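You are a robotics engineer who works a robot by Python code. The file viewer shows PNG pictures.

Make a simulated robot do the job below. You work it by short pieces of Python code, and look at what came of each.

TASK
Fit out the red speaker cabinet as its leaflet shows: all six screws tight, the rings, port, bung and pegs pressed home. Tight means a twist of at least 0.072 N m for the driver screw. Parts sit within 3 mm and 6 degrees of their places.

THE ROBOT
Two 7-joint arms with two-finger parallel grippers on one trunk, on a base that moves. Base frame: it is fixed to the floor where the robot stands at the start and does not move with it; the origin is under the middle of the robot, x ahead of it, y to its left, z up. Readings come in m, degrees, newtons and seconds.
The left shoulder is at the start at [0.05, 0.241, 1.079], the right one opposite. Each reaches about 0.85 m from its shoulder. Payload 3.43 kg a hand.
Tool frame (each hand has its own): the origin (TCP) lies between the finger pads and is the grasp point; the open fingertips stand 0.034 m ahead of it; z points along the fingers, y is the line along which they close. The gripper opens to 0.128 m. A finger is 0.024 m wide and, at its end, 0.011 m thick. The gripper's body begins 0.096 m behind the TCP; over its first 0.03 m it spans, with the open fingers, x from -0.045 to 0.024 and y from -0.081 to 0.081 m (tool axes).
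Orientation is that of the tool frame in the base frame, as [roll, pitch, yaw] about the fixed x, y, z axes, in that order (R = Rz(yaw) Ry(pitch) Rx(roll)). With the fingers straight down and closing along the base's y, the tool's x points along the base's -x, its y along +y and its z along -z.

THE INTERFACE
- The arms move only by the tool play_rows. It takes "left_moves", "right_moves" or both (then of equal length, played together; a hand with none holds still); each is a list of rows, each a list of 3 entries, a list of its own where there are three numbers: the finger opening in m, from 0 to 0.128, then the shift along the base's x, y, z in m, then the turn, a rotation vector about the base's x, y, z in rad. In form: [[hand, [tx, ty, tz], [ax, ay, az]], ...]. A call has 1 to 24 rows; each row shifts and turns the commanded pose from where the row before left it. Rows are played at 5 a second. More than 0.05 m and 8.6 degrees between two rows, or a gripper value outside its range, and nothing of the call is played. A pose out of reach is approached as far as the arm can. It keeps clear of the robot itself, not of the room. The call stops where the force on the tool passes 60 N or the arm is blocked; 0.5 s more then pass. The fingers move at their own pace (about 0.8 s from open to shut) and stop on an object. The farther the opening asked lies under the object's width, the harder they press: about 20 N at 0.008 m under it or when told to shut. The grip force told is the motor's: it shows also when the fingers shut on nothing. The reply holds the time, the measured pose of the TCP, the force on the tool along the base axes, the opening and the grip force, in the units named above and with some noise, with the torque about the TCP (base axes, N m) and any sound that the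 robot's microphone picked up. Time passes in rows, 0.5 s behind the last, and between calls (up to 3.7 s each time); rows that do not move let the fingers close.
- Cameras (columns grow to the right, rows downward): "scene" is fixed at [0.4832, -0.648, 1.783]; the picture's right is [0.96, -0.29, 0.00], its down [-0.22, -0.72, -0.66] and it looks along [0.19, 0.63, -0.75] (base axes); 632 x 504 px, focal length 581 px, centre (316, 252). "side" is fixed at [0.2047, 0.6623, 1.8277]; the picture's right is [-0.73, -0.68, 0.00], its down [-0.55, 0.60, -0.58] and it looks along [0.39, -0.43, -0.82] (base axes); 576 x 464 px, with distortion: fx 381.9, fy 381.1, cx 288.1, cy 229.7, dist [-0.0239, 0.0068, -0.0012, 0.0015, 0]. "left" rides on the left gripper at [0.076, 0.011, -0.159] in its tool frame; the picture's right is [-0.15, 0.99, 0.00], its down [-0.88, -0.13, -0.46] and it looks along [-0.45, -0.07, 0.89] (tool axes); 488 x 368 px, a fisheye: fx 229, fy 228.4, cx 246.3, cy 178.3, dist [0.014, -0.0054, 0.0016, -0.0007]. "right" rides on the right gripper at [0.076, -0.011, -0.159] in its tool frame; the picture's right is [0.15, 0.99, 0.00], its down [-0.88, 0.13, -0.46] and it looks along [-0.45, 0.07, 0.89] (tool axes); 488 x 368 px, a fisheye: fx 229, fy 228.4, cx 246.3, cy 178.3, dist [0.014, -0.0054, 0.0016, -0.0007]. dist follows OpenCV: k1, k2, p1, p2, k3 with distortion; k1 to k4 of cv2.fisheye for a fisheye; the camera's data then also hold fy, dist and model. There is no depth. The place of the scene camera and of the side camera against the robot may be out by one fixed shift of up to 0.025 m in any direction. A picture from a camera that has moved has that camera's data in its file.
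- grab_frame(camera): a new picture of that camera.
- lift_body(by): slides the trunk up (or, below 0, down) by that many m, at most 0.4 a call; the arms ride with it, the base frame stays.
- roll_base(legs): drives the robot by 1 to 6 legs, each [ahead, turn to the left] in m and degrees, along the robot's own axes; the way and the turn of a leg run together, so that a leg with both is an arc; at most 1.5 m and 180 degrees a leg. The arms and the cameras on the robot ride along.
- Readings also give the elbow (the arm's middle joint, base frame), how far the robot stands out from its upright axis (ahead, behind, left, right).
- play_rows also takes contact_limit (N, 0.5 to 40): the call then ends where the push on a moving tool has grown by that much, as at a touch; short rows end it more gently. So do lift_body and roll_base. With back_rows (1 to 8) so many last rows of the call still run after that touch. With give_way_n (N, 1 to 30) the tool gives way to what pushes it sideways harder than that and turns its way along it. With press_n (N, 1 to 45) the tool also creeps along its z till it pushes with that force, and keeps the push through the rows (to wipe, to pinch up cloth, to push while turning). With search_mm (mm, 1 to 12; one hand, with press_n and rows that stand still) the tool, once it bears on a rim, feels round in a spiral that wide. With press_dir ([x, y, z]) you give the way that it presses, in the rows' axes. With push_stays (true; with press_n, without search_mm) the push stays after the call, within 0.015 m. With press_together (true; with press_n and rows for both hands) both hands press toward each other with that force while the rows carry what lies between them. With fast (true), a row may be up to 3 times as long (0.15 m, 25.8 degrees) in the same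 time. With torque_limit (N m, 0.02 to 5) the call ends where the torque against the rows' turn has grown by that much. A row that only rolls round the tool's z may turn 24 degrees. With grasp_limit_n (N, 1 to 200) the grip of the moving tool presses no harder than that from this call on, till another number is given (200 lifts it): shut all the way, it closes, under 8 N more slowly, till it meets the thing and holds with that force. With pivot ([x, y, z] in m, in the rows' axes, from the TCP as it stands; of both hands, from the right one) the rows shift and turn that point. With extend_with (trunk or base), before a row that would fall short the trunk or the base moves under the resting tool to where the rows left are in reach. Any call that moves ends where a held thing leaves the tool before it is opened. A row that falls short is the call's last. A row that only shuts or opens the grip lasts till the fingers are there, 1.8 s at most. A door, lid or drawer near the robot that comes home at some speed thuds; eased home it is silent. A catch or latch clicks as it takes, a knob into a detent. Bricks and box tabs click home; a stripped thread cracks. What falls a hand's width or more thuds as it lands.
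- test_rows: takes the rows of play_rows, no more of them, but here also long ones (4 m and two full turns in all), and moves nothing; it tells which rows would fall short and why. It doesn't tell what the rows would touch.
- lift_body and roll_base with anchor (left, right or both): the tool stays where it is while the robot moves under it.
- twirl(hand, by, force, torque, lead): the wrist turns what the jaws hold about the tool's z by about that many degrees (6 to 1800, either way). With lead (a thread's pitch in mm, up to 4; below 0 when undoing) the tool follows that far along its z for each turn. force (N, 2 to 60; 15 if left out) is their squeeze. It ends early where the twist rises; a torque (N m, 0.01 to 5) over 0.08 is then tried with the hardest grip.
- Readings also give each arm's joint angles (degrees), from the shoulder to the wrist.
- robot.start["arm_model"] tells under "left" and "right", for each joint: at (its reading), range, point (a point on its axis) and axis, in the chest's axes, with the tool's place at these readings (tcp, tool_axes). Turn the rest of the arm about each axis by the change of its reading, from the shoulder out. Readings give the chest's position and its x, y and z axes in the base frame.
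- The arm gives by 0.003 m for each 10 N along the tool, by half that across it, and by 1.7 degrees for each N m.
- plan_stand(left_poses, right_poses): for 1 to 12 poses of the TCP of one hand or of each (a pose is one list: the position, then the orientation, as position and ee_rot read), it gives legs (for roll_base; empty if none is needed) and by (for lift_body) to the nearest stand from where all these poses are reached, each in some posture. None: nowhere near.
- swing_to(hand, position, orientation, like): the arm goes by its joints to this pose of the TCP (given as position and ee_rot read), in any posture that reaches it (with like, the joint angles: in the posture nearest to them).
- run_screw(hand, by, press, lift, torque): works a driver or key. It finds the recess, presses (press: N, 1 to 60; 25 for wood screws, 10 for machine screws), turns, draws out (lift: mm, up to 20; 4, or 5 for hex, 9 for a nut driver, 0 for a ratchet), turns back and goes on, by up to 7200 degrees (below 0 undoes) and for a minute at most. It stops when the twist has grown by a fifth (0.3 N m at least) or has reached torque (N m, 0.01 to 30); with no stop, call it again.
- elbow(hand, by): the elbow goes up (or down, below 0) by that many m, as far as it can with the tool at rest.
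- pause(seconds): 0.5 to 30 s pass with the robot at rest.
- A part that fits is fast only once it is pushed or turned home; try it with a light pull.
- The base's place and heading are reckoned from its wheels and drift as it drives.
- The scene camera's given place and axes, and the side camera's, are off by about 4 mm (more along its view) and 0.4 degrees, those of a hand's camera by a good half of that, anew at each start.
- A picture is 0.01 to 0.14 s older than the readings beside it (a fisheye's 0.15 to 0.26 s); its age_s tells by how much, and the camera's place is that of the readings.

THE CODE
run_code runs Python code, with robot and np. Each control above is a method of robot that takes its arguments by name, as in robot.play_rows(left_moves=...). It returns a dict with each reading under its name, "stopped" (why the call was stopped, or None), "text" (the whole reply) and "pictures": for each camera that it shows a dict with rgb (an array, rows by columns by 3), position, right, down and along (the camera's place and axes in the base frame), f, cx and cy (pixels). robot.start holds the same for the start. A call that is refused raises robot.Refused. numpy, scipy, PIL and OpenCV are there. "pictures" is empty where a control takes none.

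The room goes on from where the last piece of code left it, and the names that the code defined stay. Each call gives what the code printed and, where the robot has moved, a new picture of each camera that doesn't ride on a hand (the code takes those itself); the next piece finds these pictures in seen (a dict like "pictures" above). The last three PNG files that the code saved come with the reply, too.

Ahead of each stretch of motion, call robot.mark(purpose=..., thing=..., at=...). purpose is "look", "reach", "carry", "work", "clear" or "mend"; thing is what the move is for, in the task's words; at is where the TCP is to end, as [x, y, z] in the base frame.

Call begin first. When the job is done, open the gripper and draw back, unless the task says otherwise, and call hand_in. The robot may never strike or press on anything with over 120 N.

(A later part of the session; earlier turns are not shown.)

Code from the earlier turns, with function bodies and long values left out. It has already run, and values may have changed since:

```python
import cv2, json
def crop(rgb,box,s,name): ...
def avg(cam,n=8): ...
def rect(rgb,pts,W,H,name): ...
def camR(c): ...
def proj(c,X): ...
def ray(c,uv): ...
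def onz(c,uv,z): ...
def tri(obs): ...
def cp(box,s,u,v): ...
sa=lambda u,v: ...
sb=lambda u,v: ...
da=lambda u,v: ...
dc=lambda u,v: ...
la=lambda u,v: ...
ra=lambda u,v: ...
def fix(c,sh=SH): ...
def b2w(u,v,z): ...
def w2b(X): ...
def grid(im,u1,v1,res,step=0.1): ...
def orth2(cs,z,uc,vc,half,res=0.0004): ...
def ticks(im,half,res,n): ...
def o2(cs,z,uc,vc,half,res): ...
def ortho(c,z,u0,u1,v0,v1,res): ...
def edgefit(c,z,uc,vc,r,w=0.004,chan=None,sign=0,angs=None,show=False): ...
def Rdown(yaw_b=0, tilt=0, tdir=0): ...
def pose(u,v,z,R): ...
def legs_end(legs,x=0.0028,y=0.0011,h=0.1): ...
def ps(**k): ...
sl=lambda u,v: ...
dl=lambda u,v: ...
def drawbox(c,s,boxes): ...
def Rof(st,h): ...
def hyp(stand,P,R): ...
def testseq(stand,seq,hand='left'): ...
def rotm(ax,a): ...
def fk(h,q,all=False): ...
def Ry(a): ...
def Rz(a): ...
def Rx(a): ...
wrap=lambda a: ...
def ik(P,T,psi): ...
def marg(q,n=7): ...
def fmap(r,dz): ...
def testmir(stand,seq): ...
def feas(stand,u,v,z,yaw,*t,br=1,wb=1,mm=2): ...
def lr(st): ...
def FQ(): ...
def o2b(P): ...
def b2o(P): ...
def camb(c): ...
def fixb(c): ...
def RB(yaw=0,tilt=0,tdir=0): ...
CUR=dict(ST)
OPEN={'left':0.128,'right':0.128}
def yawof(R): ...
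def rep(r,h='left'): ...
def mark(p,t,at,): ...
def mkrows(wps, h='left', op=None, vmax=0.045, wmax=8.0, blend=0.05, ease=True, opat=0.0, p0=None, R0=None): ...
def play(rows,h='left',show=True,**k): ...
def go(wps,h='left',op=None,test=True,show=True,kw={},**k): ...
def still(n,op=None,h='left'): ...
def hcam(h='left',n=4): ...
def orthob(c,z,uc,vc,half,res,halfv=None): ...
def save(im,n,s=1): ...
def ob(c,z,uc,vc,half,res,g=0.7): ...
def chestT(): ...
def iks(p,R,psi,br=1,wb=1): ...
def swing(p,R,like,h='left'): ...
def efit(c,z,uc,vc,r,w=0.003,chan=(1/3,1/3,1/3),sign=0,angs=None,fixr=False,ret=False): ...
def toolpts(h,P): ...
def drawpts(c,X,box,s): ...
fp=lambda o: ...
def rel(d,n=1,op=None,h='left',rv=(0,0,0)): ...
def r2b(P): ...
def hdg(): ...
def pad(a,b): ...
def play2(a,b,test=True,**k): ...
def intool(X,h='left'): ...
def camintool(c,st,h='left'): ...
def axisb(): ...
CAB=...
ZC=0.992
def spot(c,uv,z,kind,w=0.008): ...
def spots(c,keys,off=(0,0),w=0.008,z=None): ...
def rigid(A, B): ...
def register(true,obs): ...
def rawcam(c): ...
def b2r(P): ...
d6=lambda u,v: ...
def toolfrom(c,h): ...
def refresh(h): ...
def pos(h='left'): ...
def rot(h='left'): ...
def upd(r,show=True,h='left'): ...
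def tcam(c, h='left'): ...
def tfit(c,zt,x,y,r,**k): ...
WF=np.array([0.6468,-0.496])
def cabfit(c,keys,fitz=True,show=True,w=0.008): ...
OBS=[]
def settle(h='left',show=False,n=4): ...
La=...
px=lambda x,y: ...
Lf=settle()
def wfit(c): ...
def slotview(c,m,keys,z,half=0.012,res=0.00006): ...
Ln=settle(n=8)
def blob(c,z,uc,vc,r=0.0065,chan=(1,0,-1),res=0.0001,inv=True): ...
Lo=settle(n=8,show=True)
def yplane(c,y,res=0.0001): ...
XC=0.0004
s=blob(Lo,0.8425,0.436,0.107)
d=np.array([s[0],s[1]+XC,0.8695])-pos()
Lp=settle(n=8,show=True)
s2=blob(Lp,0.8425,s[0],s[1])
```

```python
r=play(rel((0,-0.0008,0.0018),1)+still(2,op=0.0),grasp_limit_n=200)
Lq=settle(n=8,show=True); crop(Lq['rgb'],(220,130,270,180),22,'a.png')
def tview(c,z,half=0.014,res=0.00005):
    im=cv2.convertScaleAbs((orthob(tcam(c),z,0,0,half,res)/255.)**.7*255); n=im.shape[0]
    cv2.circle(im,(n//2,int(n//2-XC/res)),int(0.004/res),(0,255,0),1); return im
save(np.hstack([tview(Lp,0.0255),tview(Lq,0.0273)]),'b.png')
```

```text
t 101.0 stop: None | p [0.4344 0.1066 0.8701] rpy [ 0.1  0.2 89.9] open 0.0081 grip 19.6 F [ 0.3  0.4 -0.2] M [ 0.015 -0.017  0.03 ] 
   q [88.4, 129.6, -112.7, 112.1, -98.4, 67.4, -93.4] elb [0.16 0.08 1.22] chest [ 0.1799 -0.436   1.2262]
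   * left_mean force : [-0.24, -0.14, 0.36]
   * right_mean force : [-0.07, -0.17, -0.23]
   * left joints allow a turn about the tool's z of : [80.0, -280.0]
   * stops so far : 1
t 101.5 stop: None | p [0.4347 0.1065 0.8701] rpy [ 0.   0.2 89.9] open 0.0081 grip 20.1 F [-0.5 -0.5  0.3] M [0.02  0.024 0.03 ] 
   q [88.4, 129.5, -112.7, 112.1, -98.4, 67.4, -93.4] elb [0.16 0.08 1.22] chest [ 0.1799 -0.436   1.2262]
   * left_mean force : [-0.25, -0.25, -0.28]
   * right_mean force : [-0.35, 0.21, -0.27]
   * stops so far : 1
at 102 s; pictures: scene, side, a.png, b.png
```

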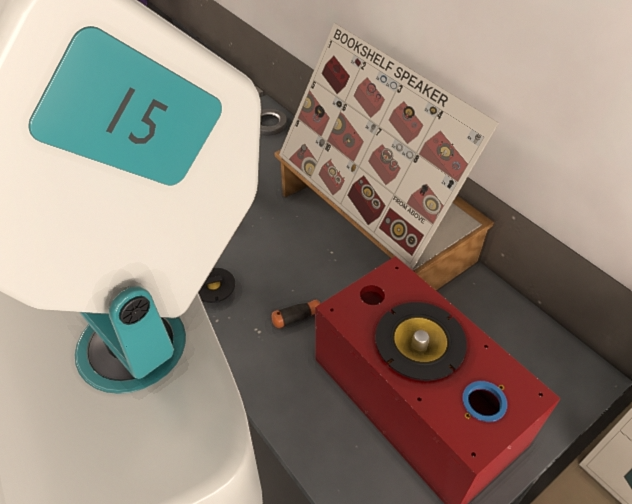

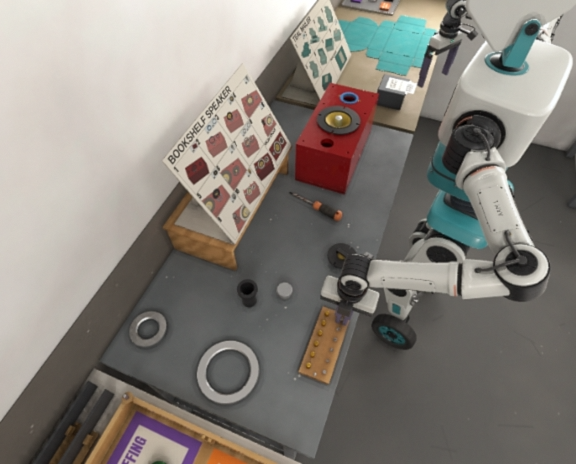

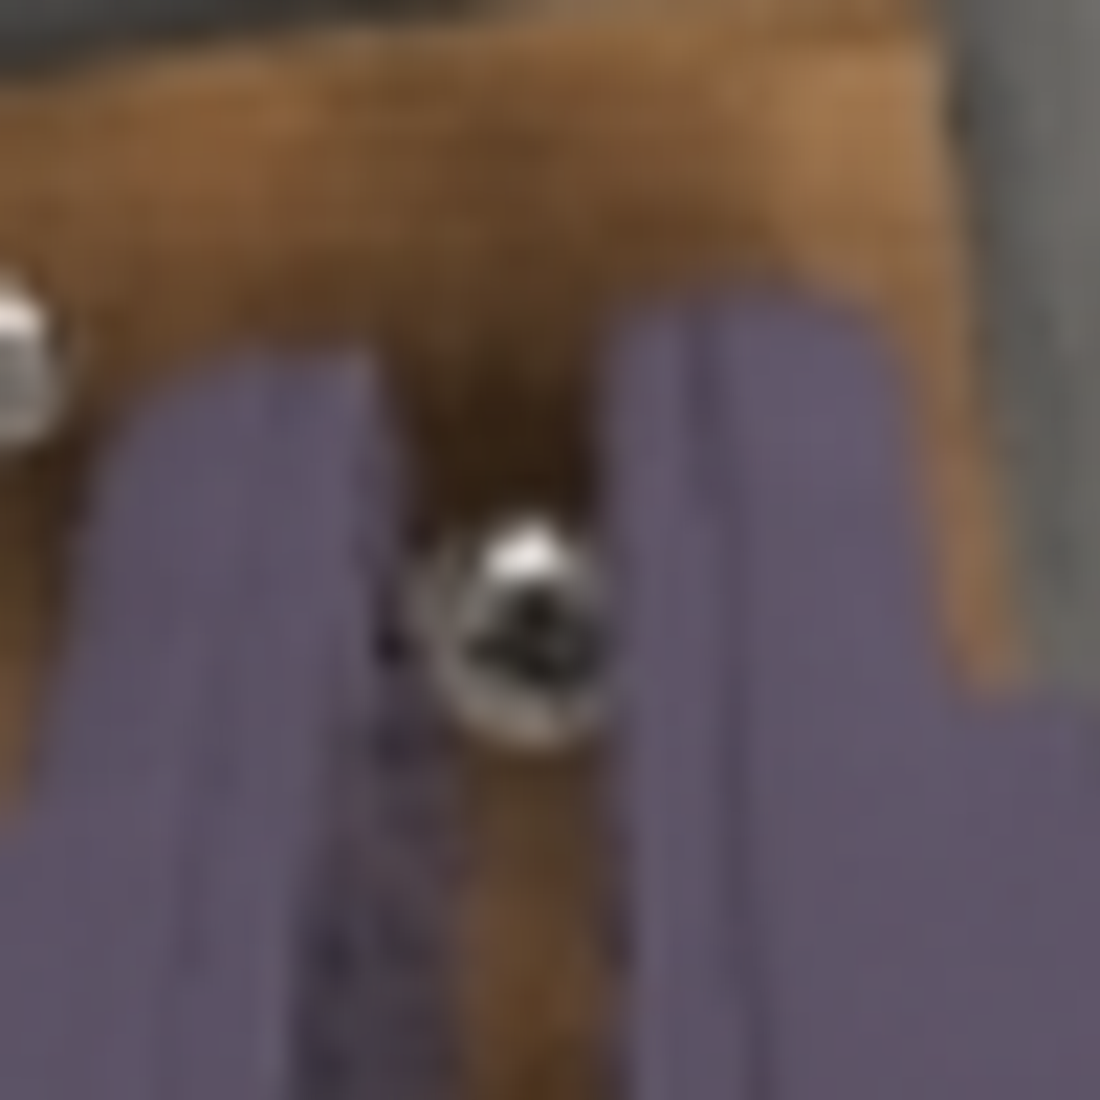

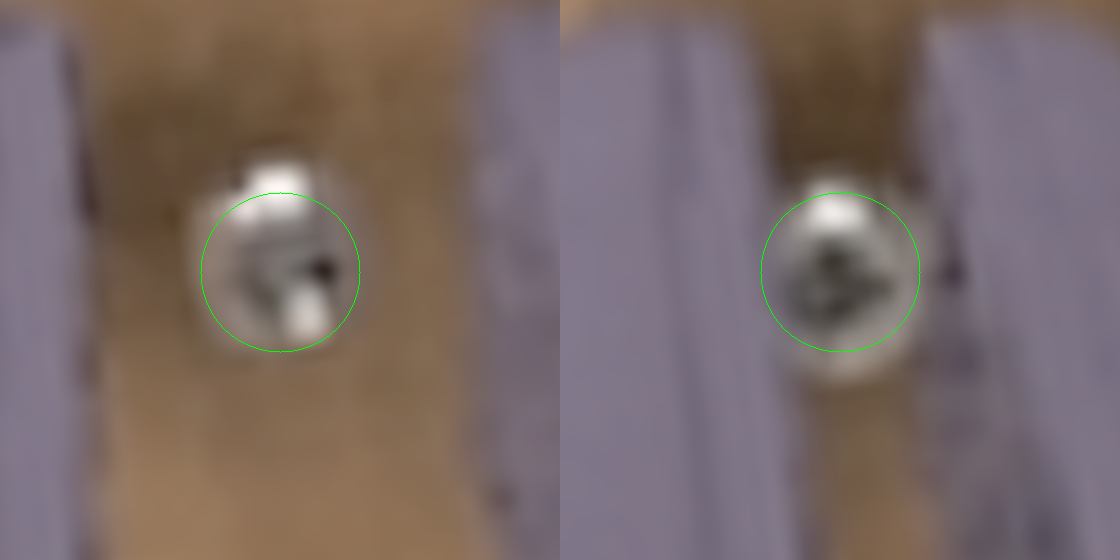

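```python
def tocab(xy,z,yaw=90,vmax=0.045):
    p=pos(); return [((p[0],p[1],0.93),None),((0.62,-0.05,0.985),RB(yaw)),((0.63,-0.27,1.09),RB(yaw)),((xy[0],xy[1],1.09),RB(yaw)),((xy[0],xy[1],z),RB(yaw))]
mark('carry','screw 1',(*CAB['wn'],1.052))
r=play(rel((0,0,0.02),4),contact_limit=5)
if not r['stopped']:
    r=go(tocab(CAB['wn'],1.052),blend=0.06)
Lr=settle(n=8); save(Lr['rgb'],'a.png',3); 
Sn=fixb(avg('scene',8)); c=proj(Sn,pos()-[0,0,0.035])[0].astype(int); crop(Sn['rgb'],(c[0]-30,c[1]-30,c[0]+30,c[1]+30),14,'c.png')
save(np.hstack([tview(Lq,0.0273),tview(Lr,0.0273)]),'b.png')
```

```text
t 102.8 stop: None | p [0.4351 0.1068 0.8907] rpy [ 0.   0.1 89.9] open 0.0083 grip 19.4 F [-0.7 -0.7 -0.2] M [ 0.005  0.041 -0.01 ] 
   q [88.0, 130.8, -108.8, 113.4, -97.1, 70.9, -93.8] elb [0.15 0.07 1.23] chest [ 0.1799 -0.436   1.2263]
   * left joints allow a turn about the tool's z of : [80.0, -270.0]
   * stops so far : 1
t 107.1 stop: None | p [ 0.5854 -0.496   1.0503] rpy [-0.  -0.1 90.1] open 0.0083 grip 19.5 F [-0.1 -0.4  0.1] M [ 0.013  0.006 -0.03 ] 
   q [98.5, 19.3, -88.4, 101.5, -81.3, 92.8, 5.2] elb [ 0.59 -0.2   1.27] chest [ 0.1792 -0.4351  1.2241]
   * left joints allow a turn about the tool's z of : [170.0, -170.0]
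   * stops so far : 1
at 108 s; pictures: scene, side, a.png, c.png, b.png
```

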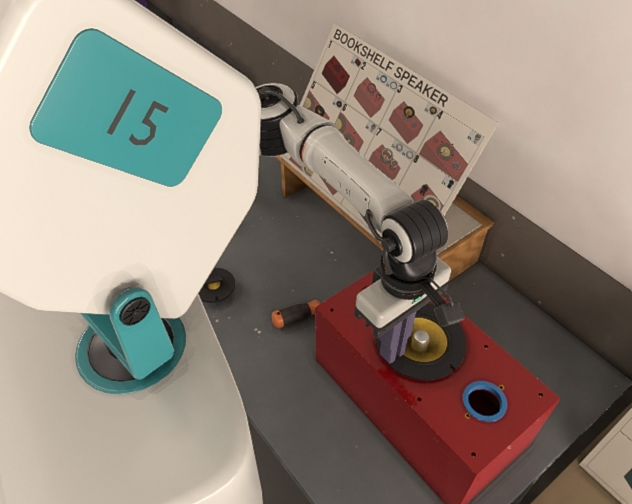

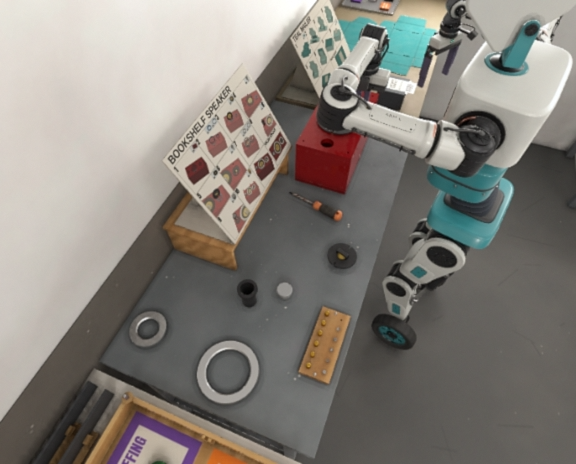

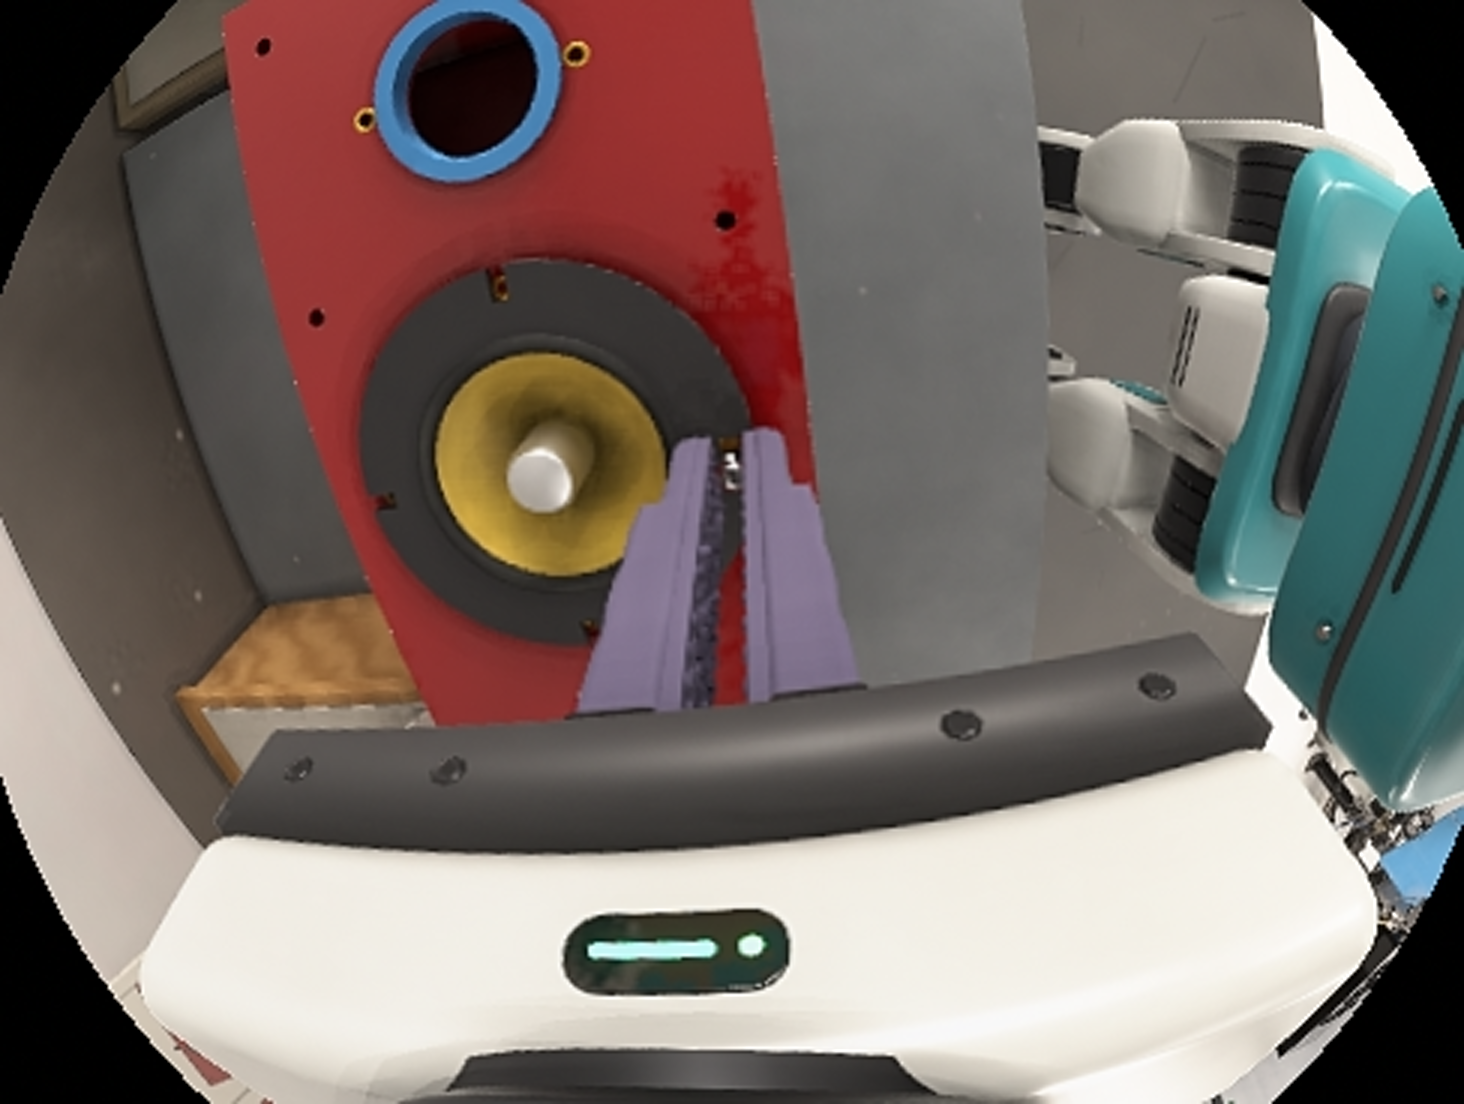

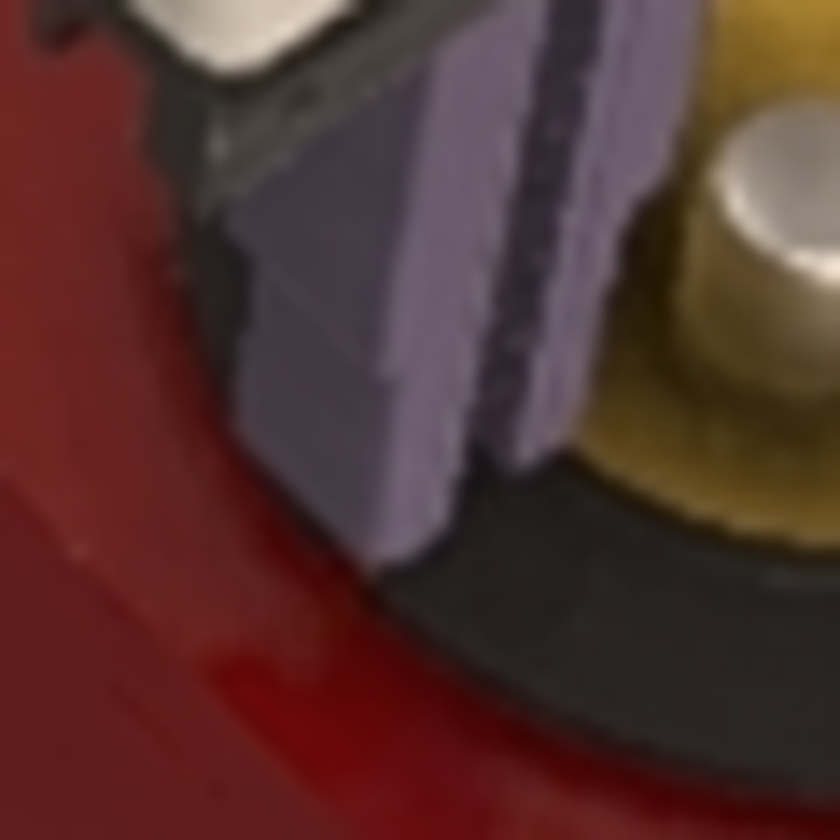

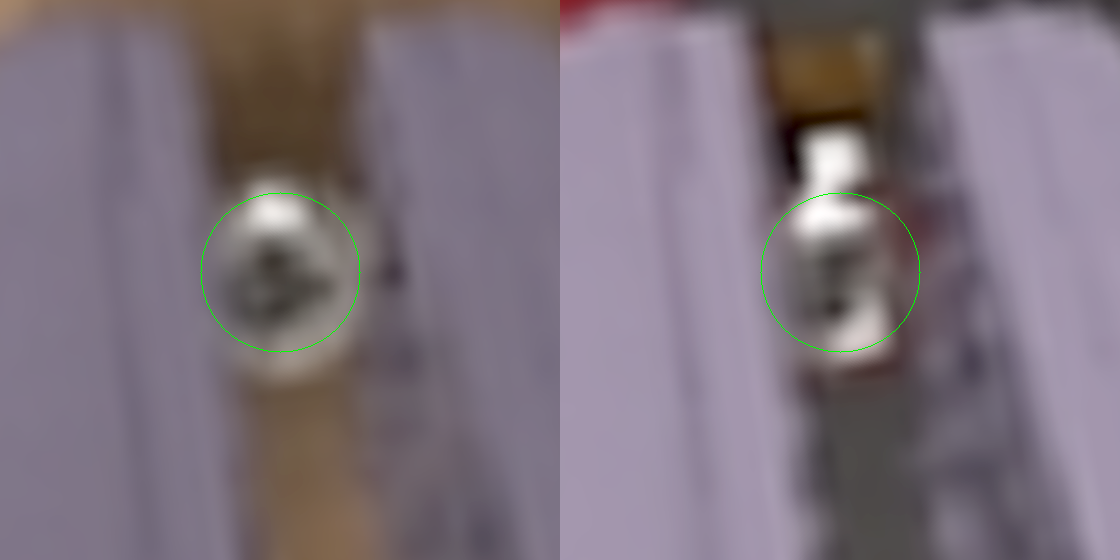

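```python
m,q,uv=cabfit(Lr,['h3','h4','h6','tn','tf']); OBS.append(('B',rawcam(Lr),uv))
print(efit(Lr,0.9972+q[3],*m(WF),0.072,chan=(1,-1,0),sign=1,angs=np.r_[-84:-6:2,6:75:2,215:264:2]),m(WF))
d=m(CAB['wn'])-toolpts('left',[0.0002,0,0.0425])[:2]; print(m(CAB['wn']),d)
mark('carry','screw 1',(*CAB['wn'],1.033))
r=play(rel((d[0],d[1],-0.008),3)+still(2),contact_limit=3)
Ls=settle(n=8,show=True); m,q,uv=cabfit(Ls,['h3','h4','h6','tn','tf']); d=m(CAB['wn'])-toolpts('left',[0.0002,0,0.0425])[:2]; print(d,pos()[2]-ZC-q[3])
save(np.hstack([tview(Lr,0.0273),tview(Ls,0.0273)]),'b.png')
```

```text
cab du,dv mm [ 3.61 -0.86] deg -0.0 dz 0.46 {'h3': [0.22, -0.02], 'h4': [0.1, -0.06], 'h6': [0.01, -0.31], 'tn': [-0.76, 0.11], 'tf': [-0.06, 0.14]}
[ 0.65   -0.4962  0.0724  0.1122 99.    ] [ 0.6504 -0.4969]
[ 0.5869 -0.4969] [ 0.0015 -0.0008]
t 108.8 stop: None | p [ 0.5873 -0.4963  1.043 ] rpy [-0.1 -0.2 90. ] open 0.0083 grip 20.5 F [-0.1  0.9 -0.1] M [0.004 0.009 0.   ] 
   q [97.7, 19.1, -89.0, 101.2, -82.2, 92.2, 5.0] elb [ 0.59 -0.19  1.27] chest [ 0.1792 -0.4351  1.2241]
   * left_mean force : [-0.19, 0.27, -0.53]
   * right_mean force : [0.46, 0.55, 0.26]
   * left joints allow a turn about the tool's z of : [170.0, -170.0]
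   * stops so far : 1
t 109.3 stop: None | p [ 0.5872 -0.4962  1.0431] rpy [-0.1 -0.2 90. ] open 0.0083 grip 20.0 F [-0.6 -0.1  0.5] M [ 0.035  0.008 -0.01 ] 
   q [97.7, 19.1, -89.0, 101.2, -82.2, 92.2, 5.0] elb [ 0.59 -0.19  1.27] chest [ 0.1792 -0.4351  1.2241]
   * left_mean force : [-0.11, 0.13, -0.14]
   * right_mean force : [-0.12, -0.1, 0.24]
   * stops so far : 1
cab du,dv mm [ 3.6  -0.03] deg -0.111 dz 0.39 {'h3': [0.33, 0.02], 'h4': [0.18, -0.12], 'h6': [0.09, -0.29], 'tn': [-0.87, 0.06], 'tf': [-0.41, 0.25]}
[-0.0003  0.0004] 0.05067916010841102
at 109 s; pictures: scene, side, b.png
```

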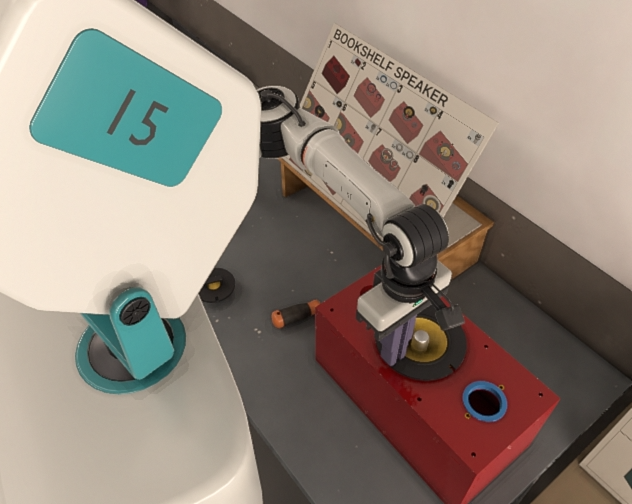

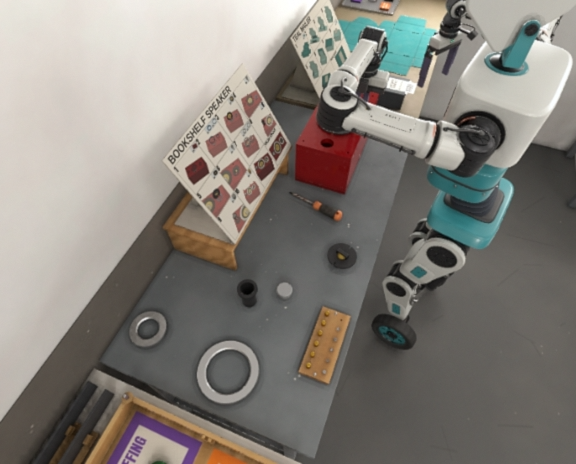

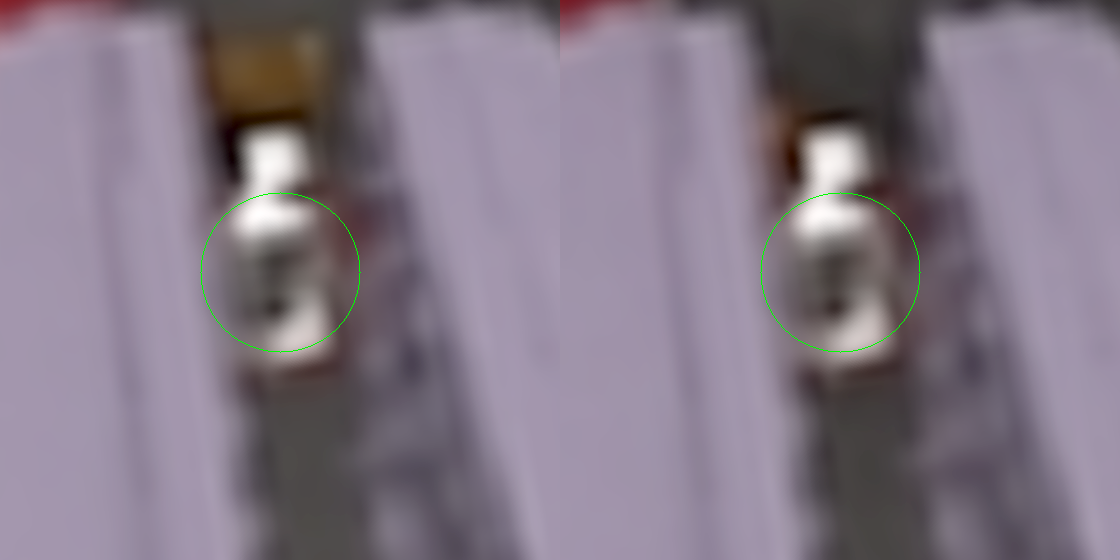

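```python
r=play(rel((d[0],d[1],-0.002),1)+rel((0,0,-0.012),15),contact_limit=2.5)
Lt=settle(n=8,show=True); m,q,uv=cabfit(Lt,['h3','h4','h6','tn','tf']); d=m(CAB['wn'])-toolpts('left',[0.0002,0,0.0425])[:2]; print(d,pos()[2]-ZC-q[3])
save(np.hstack([tview(Ls,0.0273),tview(Lt,0.0273)]),'b.png')
```

```text
t 112.8 stop: stopped in row 15 (left hand): the force on the tool changed by as much as was asked; the commanded pose now lies on the row's line, as far along as the tool got | p [ 0.5857 -0.496   1.0323] rpy [-0.1 -0.  90. ] open 0.0083 grip 20.1 F [1.9 0.7 0.3] M [-0.005 -0.095 -0.01 ] 
   q [96.7, 19.3, -89.8, 101.8, -83.5, 91.2, 5.2] elb [ 0.59 -0.2   1.26] chest [ 0.1794 -0.435   1.2241]
   * left joints allow a turn about the tool's z of : [170.0, -170.0]
   * stops so far : 1
   * stopped in row 15 (left hand) : the force on the tool changed by as much as was asked; the commanded pose now lies on the row's line, as far along as the tool got
t 113.3 stop: None | p [ 0.5857 -0.496   1.0323] rpy [-0.1 -0.  90. ] open 0.0083 grip 20.2 F [ 1.8  0.2 -0.5] M [ 0.028 -0.065 -0.05 ] 
   q [96.7, 19.3, -89.8, 101.8, -83.5, 91.2, 5.2] elb [ 0.59 -0.2   1.26] chest [ 0.1794 -0.435   1.2241]
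   * left_mean force : [1.1, 0.66, 0.52]
   * right_mean force : [0.19, 0.05, 0.03]
   * stops so far : 1
cab du,dv mm [ 2.07 -0.3 ] deg -0.09 dz 1.6 {'h3': [0.05, 0.01], 'h4': [-0.0, 0.04], 'h6': [0.0, -0.18], 'tn': [-0.28, -0.03], 'tf': [0.16, 0.13]}
[-0.0003 -0.0001] 0.0386700371997564
at 113 s; pictures: scene, side, b.png
```

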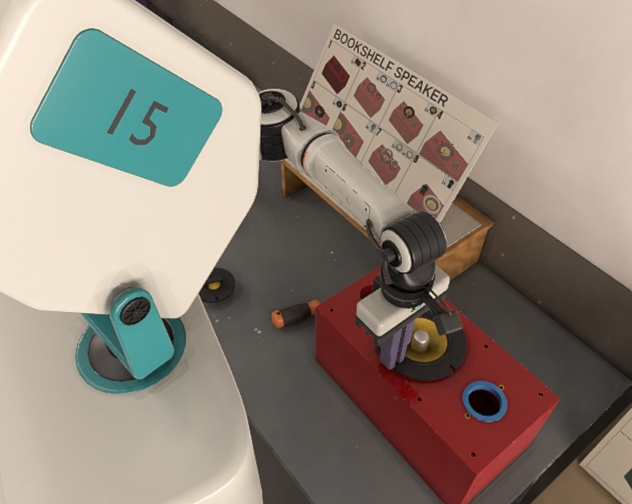

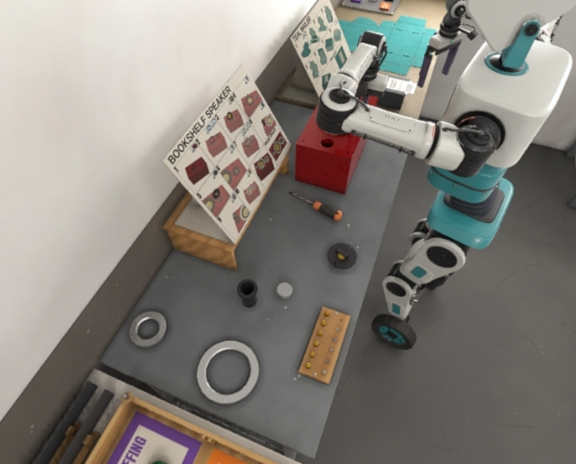

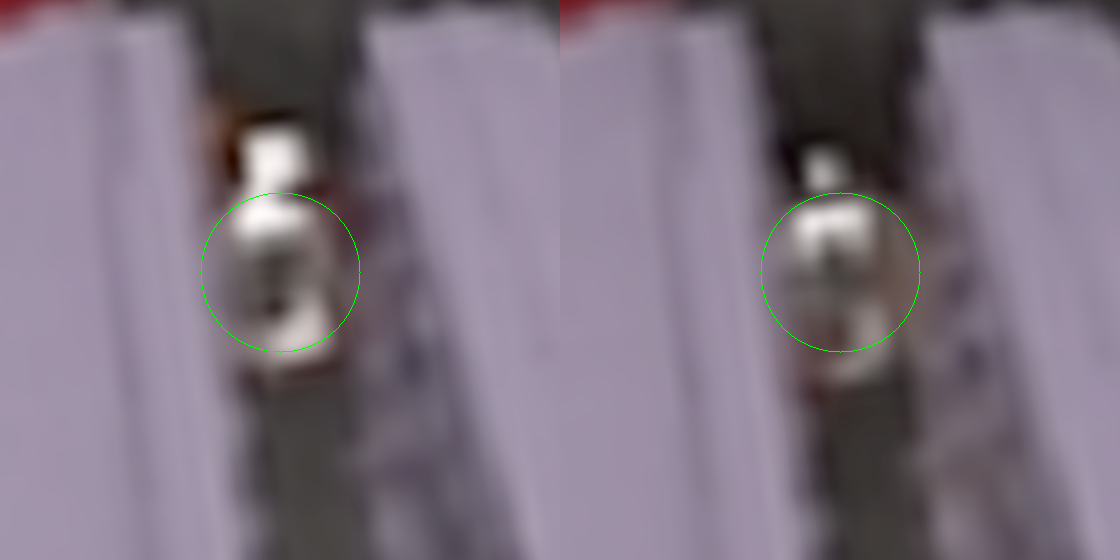

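```python
mark('work','screw 1',pos())
z0=pos()[2]
r=play(still(2)+rel((0,0,0),8,rv=(0,0,-144)),press_n=4)
print('dz',pos()[2]-z0)
Lu=hcam(n=6); save(Lu['rgb'],'a.png',3); save(np.hstack([tview(Lt,0.0273),tview(Lu,0.0273)]),'b.png')
```

```text
t 115.8 stop: None | p [ 0.5818 -0.4941  1.0318] rpy [ -0.2  -0.2 -53.8] open 0.0082 grip 20.1 F [1.6 1.4 1.5] M [ 0.087 -0.023  0.08 ] 
   q [92.4, 19.5, -85.1, 101.9, -86.5, 94.9, -138.4] elb [ 0.59 -0.19  1.24] chest [ 0.1792 -0.4348  1.2241]
   * left joints allow a turn about the tool's z of : [30.0, -310.0]
   * stops so far : 1
dz -0.0005233183217496773
at 116 s; pictures: scene, side, a.png, b.png
```

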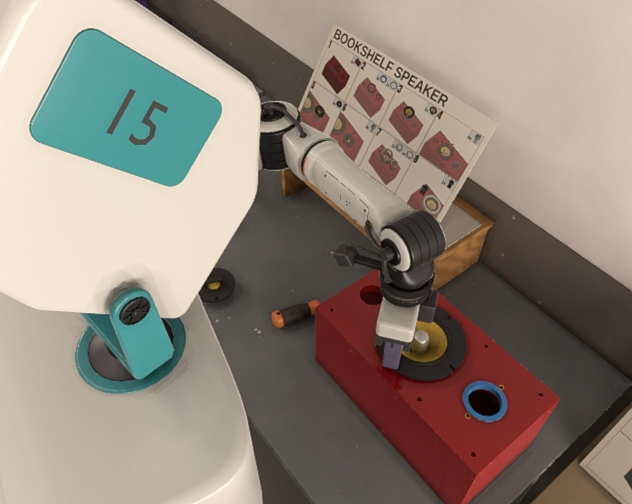

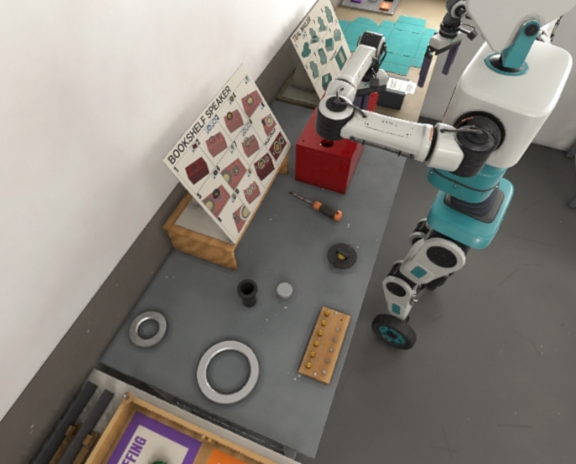

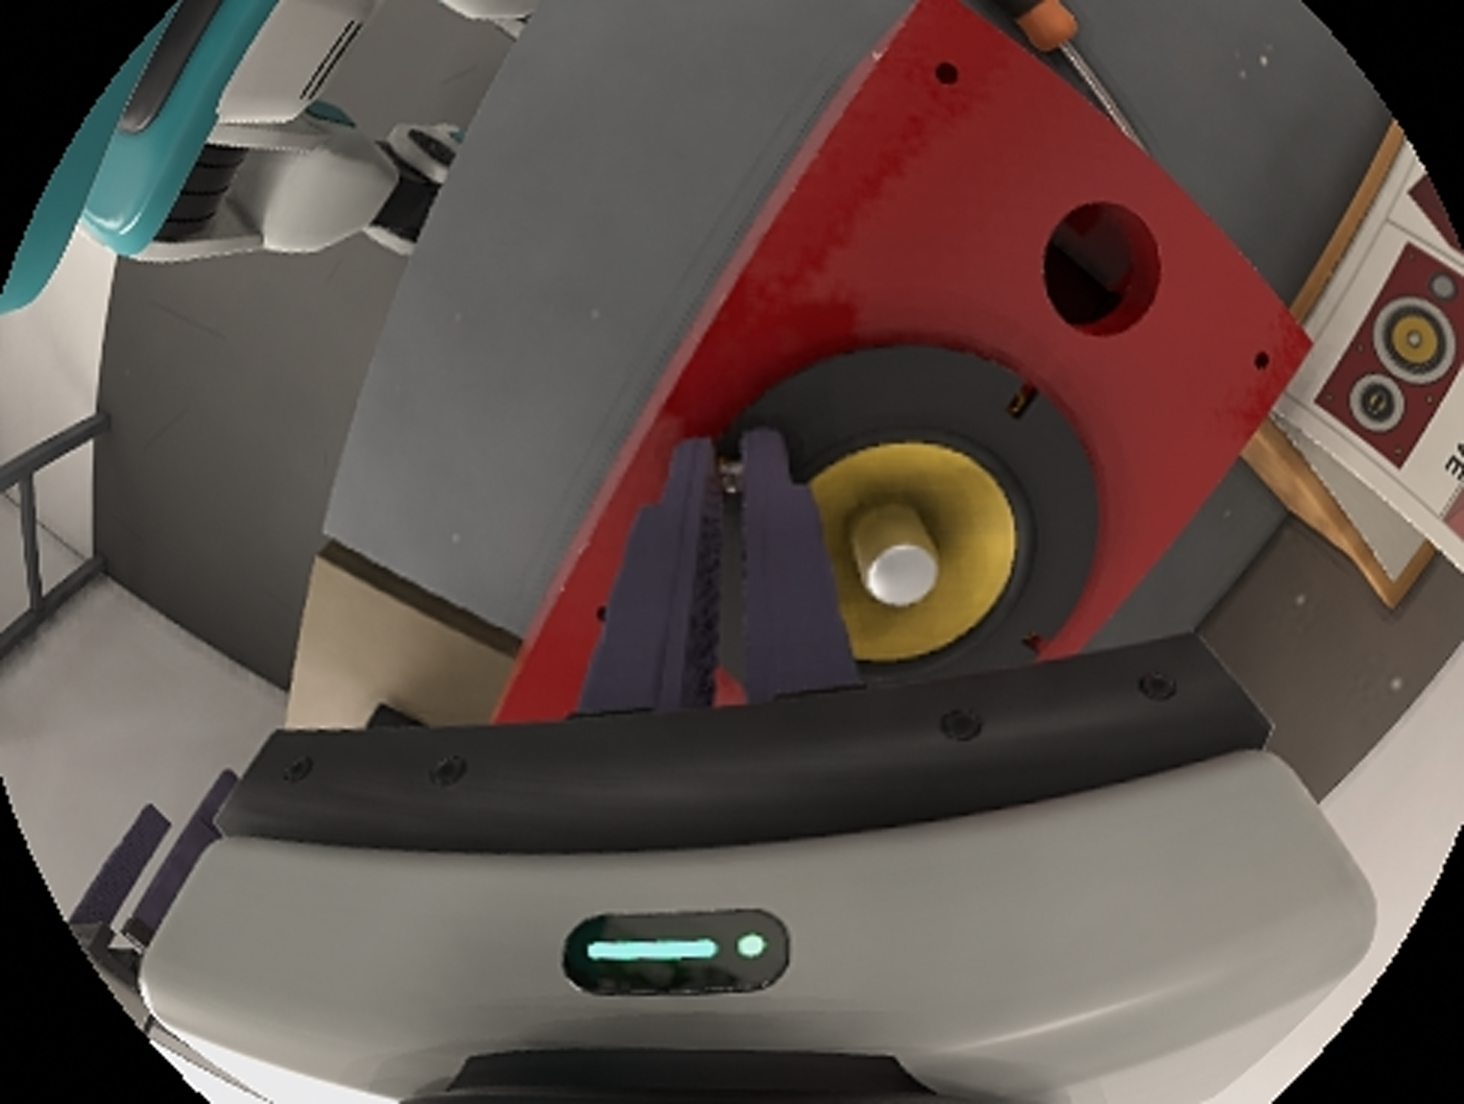

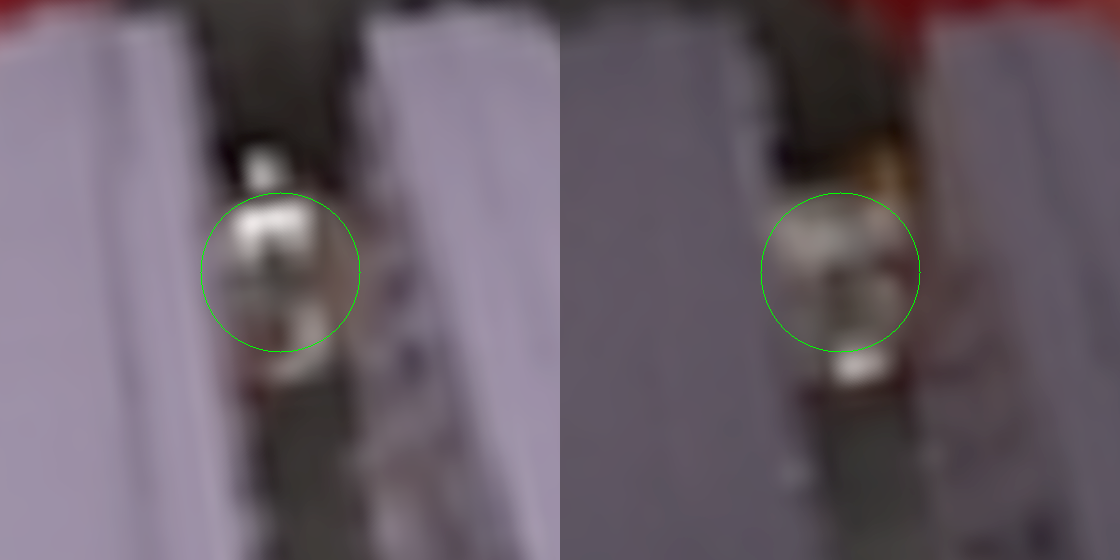

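```python
def meanFM(n=3,h='left'):
    F=[];M=[]
    for i in range(n):
        r=upd(robot.pause(seconds=0.5),False); F.append(r[h+'_mean force']); M.append(r[h+'_moment'])
    print('F',np.round(FQ().inv().apply(np.mean(F,0)),2),'M',np.round(FQ().inv().apply(np.mean(M,0)),3),'Mz',[m[2] for m in M])
meanFM(3)
r=play(rel((0,0,0.003),6),contact_limit=5)
meanFM(2); print(pos())
```

```text
F [1.95 2.03 4.47] M [ 0.081 -0.032  0.007] Mz [0.03, -0.02, 0.01]
t 118.7 stop: None | p [ 0.5801 -0.4937  1.0321] rpy [  0.3  -0.1 -53.8] open 0.0082 grip 20.6 F [ 0.9  1.7 -1.6] M [ 0.036 -0.1    0.03 ] 
   q [92.6, 19.3, -85.2, 102.0, -86.6, 95.0, -138.1] elb [ 0.59 -0.19  1.24] chest [ 0.1796 -0.4349  1.2241]
   * left joints allow a turn about the tool's z of : [30.0, -310.0]
   * stops so far : 1
F [ 2.11  1.76 -1.95] M [ 0.072 -0.05   0.005] Mz [0.01, 0.0]
[ 0.5801 -0.4937  1.0321]
at 120 s; pictures: scene, side
```

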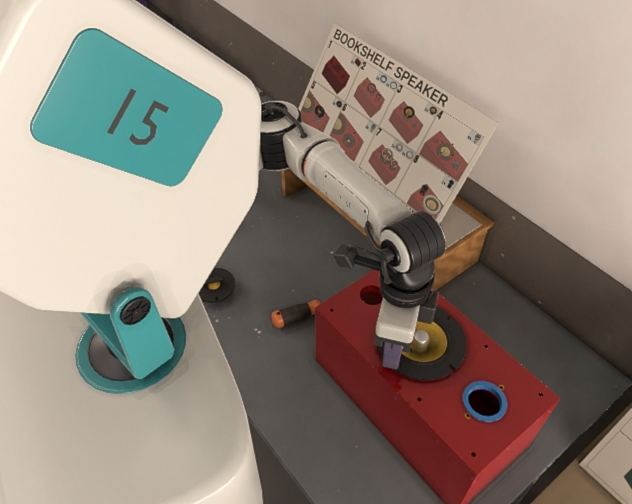

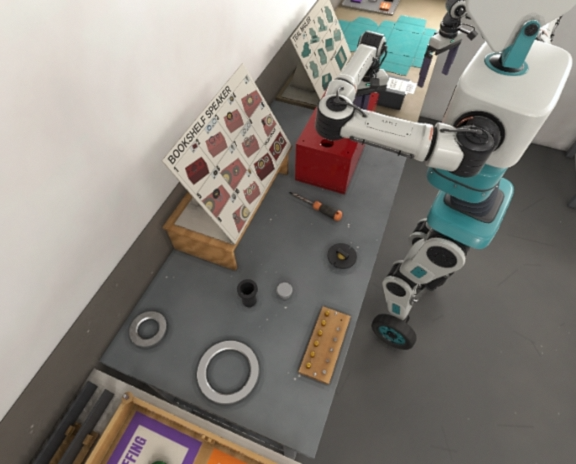

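```python
r=play(rel((0.0003,0.0003,-0.0005),1),show=False)
mark('work','screw 1',pos()-[0,0,0.001])
r=upd(robot.twirl(hand='left',by=1080,force=15,torque=0.11,lead=0.3)); OPEN['left']=CUR['left_opening']
print(r['text'][-700:])
Lv=settle(n=8); save(Lv['rgb'],'a.png',3); save(np.hstack([tview(Lu,0.0273),tview(Lv,0.0273)]),'b.png')
```

```text
t 183.3 stop: None | p [ 0.5804 -0.4933  1.031 ] rpy [ -0.5   0.5 -55. ] open 0.0149 grip 0.2 F [ 0.5 -0.6 -0.1] M [-0.021  0.03  -0.02 ] 
   q [87.6, 18.7, -79.5, 101.3, -89.6, 99.9, -139.8] elb [ 0.59 -0.2   1.22] chest [ 0.1792 -0.4351  1.2241]
   * left_mean force : [-0.24, 0.04, -0.13]
   * right_mean force : [0.04, 0.04, 0.13]
   * stops so far : 1
   * fingers rolled : 1080.0
   * strokes : 7
.5, 101.3, -89.6, 99.9, -139.8]
left_elbow: [0.6114, 0.0288, 1.2171]
right_position: [0.6735, -0.6893, 1.0012]
right_ee_rot: [-179.9, -0.3, 168.9]
right_ft_force: [-0.5, 0.1, 0.3]
right_mean force: [0.04, 0.04, 0.13]
right_moment: [0.01, 0.02, 0.03]
right_opening: 0.1278
right_grip_force: 0.0
right_joint angles: [105.9, 94.2, -102.5, 129.1, -88.6, 93.6, -125.1]
right_elbow: [0.4434, -0.8795, 1.2216]
trunk travel left (down, up): [-0.396, 0.005]
robot x, y, heading: [0.3162, -0.3386, 8.6]
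stands out: [0.469, 0.28, 0.379, 0.614]
chest position: [0.313, -0.3423, 1.2241]
chest axes: [[0.9885, 0.1513, 0.0], [-0.1513, 0.9885, 0.0], [0.0, 0.0, 1.0]]
stops so far: 1
fingers rolled: 1080.0
strokes: 7
at 184 s; pictures: scene, side, a.png, b.png
```

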